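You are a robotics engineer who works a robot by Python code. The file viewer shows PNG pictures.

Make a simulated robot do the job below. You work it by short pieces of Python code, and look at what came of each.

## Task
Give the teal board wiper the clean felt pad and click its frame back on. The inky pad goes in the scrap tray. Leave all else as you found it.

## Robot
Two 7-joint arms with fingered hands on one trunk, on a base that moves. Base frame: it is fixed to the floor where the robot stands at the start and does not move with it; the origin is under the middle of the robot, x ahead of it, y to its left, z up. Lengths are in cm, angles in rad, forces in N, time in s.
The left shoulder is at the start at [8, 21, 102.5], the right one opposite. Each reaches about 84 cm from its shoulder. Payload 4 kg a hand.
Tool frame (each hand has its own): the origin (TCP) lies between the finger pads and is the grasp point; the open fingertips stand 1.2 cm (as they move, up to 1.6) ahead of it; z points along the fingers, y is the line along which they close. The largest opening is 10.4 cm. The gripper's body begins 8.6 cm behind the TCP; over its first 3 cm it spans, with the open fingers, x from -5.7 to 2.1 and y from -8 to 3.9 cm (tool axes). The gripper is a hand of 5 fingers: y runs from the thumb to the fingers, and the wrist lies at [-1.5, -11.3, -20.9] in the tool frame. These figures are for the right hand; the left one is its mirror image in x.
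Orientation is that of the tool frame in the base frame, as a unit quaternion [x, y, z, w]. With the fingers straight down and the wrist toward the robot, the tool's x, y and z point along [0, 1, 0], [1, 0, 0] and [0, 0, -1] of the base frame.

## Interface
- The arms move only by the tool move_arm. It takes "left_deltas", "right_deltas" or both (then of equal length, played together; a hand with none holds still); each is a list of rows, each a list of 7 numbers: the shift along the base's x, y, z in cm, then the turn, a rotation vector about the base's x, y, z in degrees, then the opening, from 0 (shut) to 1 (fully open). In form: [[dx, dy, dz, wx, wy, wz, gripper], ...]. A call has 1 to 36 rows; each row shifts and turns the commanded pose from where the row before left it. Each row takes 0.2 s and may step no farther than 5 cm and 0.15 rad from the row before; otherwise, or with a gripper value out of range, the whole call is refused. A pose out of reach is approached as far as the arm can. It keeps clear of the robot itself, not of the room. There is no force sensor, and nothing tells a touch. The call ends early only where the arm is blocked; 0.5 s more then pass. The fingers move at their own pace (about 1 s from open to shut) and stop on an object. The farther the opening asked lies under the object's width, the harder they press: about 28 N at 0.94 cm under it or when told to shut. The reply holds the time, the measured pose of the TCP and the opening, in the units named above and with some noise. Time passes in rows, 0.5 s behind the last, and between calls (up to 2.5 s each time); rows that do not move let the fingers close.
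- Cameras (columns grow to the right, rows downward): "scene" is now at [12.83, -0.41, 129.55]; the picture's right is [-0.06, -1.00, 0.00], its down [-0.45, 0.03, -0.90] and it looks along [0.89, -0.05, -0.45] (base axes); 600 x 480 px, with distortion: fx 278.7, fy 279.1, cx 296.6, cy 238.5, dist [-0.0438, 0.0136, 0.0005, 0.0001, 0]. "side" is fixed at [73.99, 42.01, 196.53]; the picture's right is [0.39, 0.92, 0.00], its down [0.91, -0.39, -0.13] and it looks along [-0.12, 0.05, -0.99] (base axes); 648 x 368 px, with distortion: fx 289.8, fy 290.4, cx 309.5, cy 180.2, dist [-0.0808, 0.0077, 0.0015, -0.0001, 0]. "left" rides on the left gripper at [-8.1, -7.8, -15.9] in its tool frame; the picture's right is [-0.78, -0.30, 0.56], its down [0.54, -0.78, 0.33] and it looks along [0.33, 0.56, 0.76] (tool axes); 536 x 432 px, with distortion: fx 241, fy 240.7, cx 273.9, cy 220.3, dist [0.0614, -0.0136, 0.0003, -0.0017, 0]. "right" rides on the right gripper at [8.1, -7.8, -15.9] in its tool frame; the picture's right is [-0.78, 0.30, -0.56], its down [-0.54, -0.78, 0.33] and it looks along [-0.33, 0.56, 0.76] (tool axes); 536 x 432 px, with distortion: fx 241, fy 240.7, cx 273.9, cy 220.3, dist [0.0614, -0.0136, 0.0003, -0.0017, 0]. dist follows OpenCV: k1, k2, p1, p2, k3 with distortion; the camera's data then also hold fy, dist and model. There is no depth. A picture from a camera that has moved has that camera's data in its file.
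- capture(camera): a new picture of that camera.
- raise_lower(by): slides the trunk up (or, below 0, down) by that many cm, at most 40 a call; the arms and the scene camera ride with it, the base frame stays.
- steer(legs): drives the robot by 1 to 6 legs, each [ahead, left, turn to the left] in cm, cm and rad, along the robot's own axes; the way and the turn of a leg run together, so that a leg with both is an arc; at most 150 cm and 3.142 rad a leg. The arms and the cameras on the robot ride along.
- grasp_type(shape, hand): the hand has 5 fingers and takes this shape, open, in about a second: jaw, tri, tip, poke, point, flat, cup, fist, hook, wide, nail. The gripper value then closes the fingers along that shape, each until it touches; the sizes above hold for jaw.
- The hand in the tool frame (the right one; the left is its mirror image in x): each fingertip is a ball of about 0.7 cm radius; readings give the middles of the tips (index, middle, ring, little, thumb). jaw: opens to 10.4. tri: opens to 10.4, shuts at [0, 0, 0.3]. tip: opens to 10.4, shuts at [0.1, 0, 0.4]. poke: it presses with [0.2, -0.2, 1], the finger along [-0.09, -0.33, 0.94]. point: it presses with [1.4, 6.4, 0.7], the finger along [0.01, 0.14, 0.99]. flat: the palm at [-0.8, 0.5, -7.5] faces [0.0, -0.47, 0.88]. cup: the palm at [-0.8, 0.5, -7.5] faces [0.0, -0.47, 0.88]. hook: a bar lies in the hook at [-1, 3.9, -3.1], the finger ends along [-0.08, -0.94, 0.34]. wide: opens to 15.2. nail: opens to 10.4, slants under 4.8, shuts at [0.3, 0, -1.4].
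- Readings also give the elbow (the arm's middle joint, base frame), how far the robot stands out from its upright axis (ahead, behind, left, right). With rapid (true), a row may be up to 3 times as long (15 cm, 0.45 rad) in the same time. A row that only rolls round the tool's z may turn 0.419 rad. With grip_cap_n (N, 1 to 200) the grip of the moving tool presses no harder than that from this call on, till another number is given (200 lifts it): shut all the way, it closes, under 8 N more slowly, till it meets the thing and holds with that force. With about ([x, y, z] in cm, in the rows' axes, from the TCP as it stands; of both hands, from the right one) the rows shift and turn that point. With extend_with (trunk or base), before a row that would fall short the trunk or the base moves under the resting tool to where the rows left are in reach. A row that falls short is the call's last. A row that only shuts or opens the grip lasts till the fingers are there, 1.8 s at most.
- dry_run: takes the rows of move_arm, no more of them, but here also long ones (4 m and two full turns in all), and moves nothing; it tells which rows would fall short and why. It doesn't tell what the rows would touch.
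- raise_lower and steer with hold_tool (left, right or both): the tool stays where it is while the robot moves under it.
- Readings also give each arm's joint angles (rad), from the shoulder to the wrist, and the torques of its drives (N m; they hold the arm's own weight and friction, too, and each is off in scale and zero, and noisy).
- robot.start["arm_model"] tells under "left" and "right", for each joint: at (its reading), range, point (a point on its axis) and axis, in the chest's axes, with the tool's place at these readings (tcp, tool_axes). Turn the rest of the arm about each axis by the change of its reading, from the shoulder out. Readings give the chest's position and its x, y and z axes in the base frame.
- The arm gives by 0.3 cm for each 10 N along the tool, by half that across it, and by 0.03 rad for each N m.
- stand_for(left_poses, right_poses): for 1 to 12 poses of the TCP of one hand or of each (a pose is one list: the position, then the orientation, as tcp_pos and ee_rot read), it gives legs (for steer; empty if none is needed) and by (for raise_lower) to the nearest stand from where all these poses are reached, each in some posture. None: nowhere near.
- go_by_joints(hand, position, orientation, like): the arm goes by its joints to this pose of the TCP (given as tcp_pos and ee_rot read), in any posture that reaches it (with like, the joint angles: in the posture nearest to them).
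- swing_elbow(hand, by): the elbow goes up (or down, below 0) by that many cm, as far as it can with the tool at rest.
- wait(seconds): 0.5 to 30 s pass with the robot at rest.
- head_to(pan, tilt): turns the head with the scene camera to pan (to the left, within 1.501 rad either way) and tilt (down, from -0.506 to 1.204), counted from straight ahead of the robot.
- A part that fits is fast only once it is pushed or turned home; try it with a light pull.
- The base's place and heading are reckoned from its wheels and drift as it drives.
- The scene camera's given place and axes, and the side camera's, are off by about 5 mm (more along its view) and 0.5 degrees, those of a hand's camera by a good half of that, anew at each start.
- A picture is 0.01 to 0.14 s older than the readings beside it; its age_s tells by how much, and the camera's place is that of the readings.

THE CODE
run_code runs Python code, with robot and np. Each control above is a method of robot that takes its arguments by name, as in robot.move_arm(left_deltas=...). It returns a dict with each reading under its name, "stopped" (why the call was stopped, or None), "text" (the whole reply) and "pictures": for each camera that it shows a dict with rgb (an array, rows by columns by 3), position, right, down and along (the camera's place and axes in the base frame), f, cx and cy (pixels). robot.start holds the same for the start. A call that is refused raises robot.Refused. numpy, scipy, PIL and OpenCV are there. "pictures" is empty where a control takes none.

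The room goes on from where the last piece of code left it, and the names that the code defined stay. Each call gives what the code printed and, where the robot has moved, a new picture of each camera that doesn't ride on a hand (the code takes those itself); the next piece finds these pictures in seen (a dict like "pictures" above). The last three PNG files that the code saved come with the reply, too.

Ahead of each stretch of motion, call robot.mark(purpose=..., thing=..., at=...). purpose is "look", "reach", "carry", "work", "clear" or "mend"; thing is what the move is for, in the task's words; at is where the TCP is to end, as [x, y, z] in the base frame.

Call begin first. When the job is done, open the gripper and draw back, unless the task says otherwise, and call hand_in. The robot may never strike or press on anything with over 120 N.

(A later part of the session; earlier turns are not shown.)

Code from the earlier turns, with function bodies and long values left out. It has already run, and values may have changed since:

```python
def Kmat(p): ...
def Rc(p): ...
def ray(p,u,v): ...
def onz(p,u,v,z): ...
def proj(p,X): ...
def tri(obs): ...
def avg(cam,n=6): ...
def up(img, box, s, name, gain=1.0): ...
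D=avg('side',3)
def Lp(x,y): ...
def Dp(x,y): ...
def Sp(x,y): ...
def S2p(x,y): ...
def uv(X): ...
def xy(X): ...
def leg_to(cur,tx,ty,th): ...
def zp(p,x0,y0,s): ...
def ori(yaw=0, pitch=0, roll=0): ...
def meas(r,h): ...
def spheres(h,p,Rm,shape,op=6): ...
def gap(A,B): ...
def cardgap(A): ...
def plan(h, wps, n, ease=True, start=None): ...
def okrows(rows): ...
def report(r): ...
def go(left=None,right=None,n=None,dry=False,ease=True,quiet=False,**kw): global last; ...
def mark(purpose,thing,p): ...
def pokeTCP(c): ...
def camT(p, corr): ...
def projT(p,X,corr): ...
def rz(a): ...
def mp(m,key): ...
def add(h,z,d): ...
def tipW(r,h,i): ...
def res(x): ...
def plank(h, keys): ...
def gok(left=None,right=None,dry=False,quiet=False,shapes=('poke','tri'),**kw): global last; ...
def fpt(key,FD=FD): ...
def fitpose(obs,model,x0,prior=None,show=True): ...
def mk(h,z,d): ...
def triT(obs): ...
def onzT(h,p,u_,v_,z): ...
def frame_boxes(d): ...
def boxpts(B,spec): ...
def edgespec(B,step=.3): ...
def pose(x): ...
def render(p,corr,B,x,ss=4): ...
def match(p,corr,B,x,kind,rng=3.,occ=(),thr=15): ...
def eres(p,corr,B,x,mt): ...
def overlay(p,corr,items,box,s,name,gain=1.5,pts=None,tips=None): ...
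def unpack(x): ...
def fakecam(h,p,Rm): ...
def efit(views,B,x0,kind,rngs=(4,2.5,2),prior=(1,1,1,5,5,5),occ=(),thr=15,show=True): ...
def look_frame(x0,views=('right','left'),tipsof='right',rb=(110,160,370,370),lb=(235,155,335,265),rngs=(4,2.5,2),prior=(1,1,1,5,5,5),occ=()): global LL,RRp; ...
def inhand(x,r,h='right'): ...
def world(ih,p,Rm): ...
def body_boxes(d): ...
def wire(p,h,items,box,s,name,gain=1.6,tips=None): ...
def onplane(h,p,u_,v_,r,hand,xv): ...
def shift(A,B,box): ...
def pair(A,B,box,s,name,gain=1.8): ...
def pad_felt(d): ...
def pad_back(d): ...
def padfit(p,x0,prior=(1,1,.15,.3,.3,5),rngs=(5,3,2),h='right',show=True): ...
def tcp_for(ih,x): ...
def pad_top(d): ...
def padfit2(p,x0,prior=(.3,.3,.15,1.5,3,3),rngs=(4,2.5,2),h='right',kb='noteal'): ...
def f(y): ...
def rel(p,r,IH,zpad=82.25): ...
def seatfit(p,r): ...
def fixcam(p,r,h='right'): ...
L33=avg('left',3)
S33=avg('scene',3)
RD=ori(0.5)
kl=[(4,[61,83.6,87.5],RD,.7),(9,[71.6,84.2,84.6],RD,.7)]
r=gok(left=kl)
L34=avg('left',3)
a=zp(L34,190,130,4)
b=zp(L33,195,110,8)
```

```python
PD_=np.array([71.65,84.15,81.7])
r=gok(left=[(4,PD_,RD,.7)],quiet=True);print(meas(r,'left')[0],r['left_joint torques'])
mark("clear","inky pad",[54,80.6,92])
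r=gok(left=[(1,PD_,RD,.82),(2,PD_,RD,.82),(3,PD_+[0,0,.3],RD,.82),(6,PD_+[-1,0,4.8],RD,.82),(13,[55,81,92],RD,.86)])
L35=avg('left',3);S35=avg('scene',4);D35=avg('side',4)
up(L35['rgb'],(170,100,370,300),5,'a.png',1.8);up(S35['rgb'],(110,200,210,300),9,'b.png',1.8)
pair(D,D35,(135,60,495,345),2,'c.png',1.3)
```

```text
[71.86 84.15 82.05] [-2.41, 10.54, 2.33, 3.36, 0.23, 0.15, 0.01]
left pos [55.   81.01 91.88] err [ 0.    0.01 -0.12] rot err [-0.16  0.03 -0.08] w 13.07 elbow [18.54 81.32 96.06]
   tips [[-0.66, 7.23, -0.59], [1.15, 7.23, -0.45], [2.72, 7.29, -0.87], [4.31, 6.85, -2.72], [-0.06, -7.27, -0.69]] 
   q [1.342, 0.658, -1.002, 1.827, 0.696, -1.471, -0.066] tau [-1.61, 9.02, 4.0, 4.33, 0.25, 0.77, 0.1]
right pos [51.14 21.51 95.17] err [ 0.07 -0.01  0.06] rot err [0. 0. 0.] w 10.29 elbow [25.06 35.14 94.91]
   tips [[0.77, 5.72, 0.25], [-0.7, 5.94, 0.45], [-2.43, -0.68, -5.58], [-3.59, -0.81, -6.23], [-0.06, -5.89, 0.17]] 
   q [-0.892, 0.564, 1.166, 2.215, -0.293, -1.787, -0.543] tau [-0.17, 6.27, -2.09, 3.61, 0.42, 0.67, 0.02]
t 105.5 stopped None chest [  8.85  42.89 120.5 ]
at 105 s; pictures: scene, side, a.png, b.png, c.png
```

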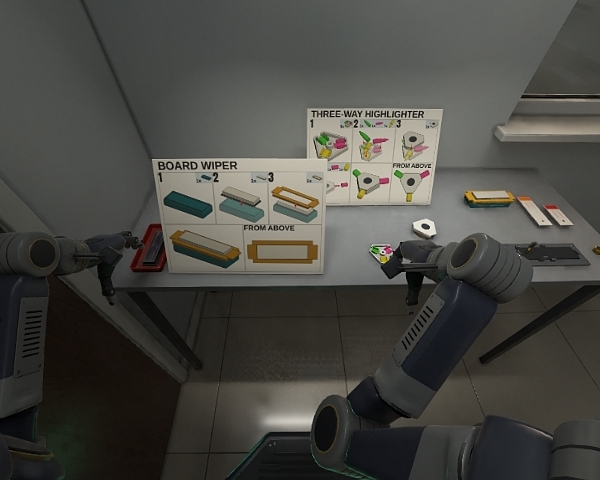

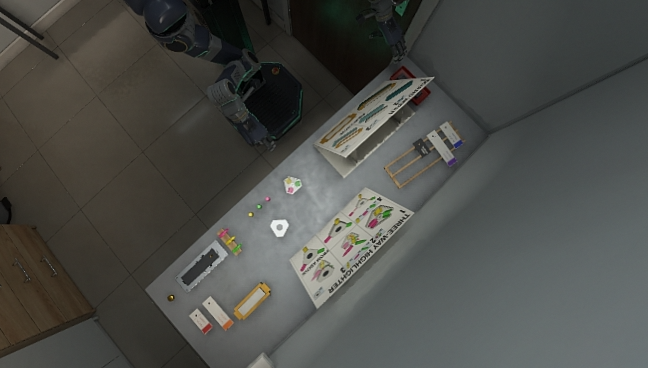

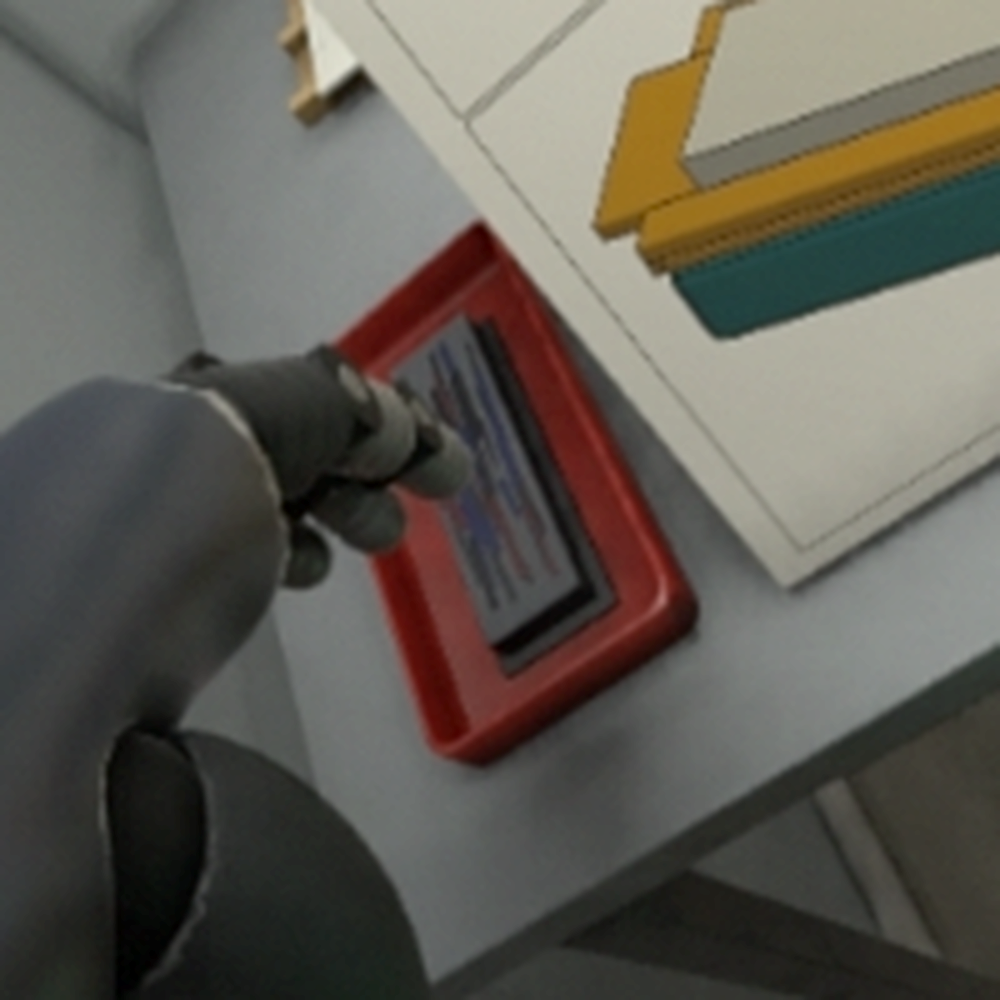

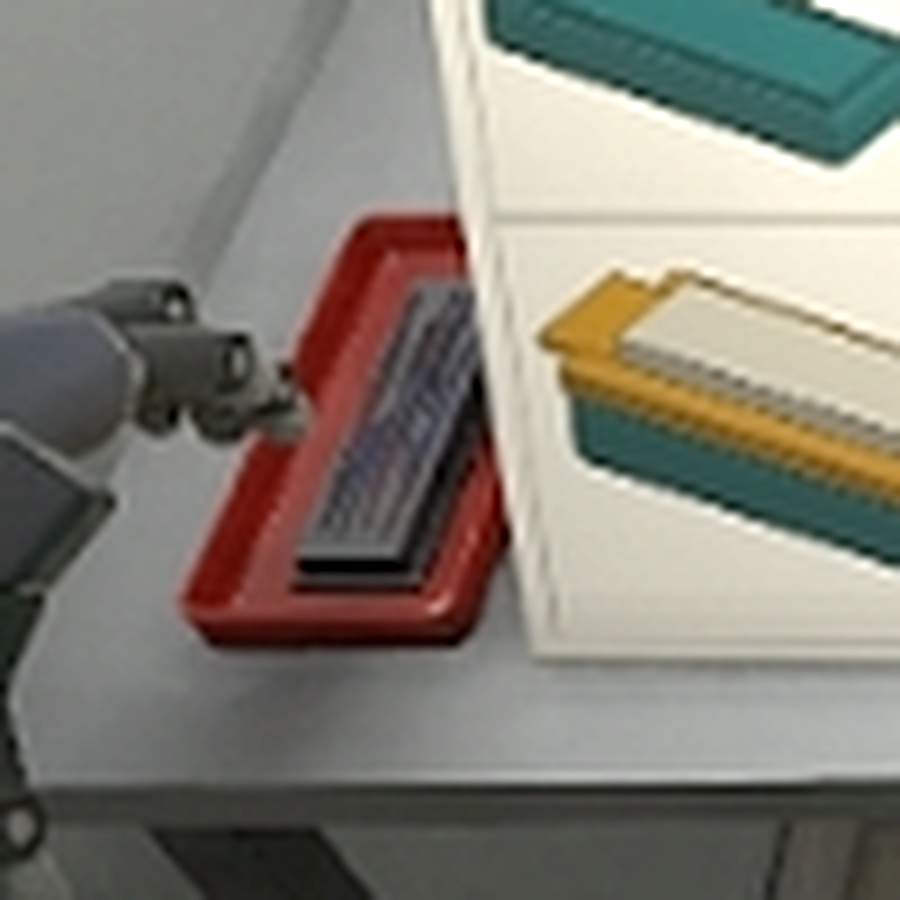

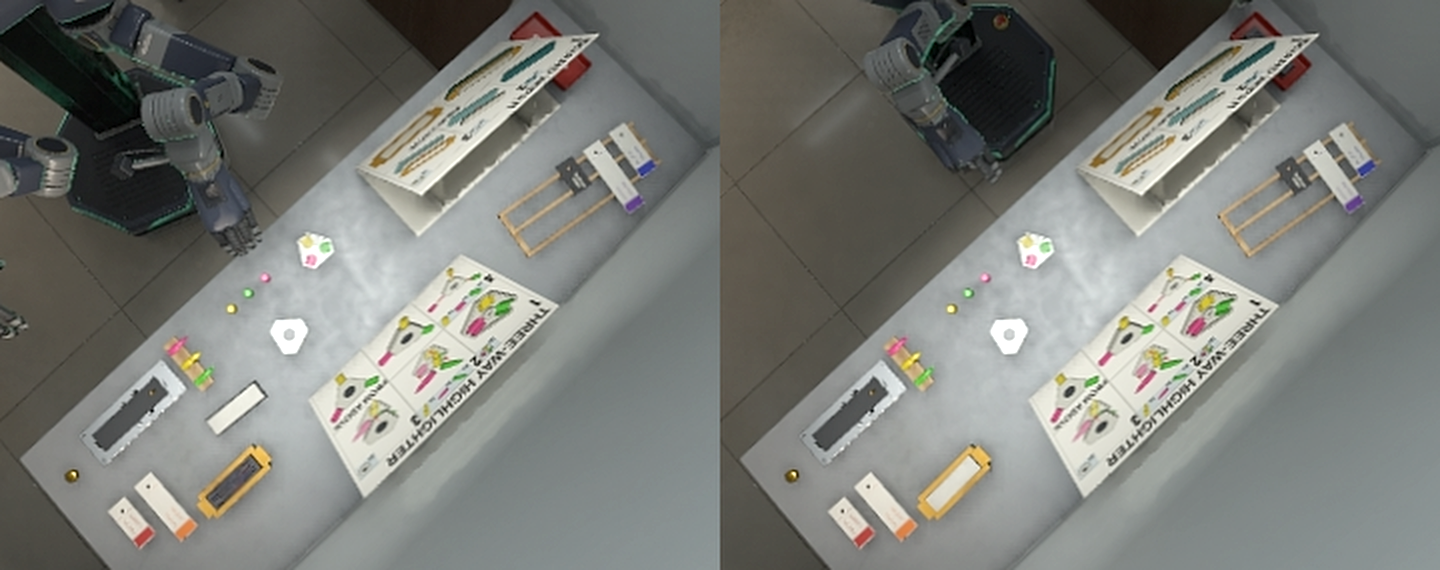

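Request:
hand_in()

```text
Handed in.
```

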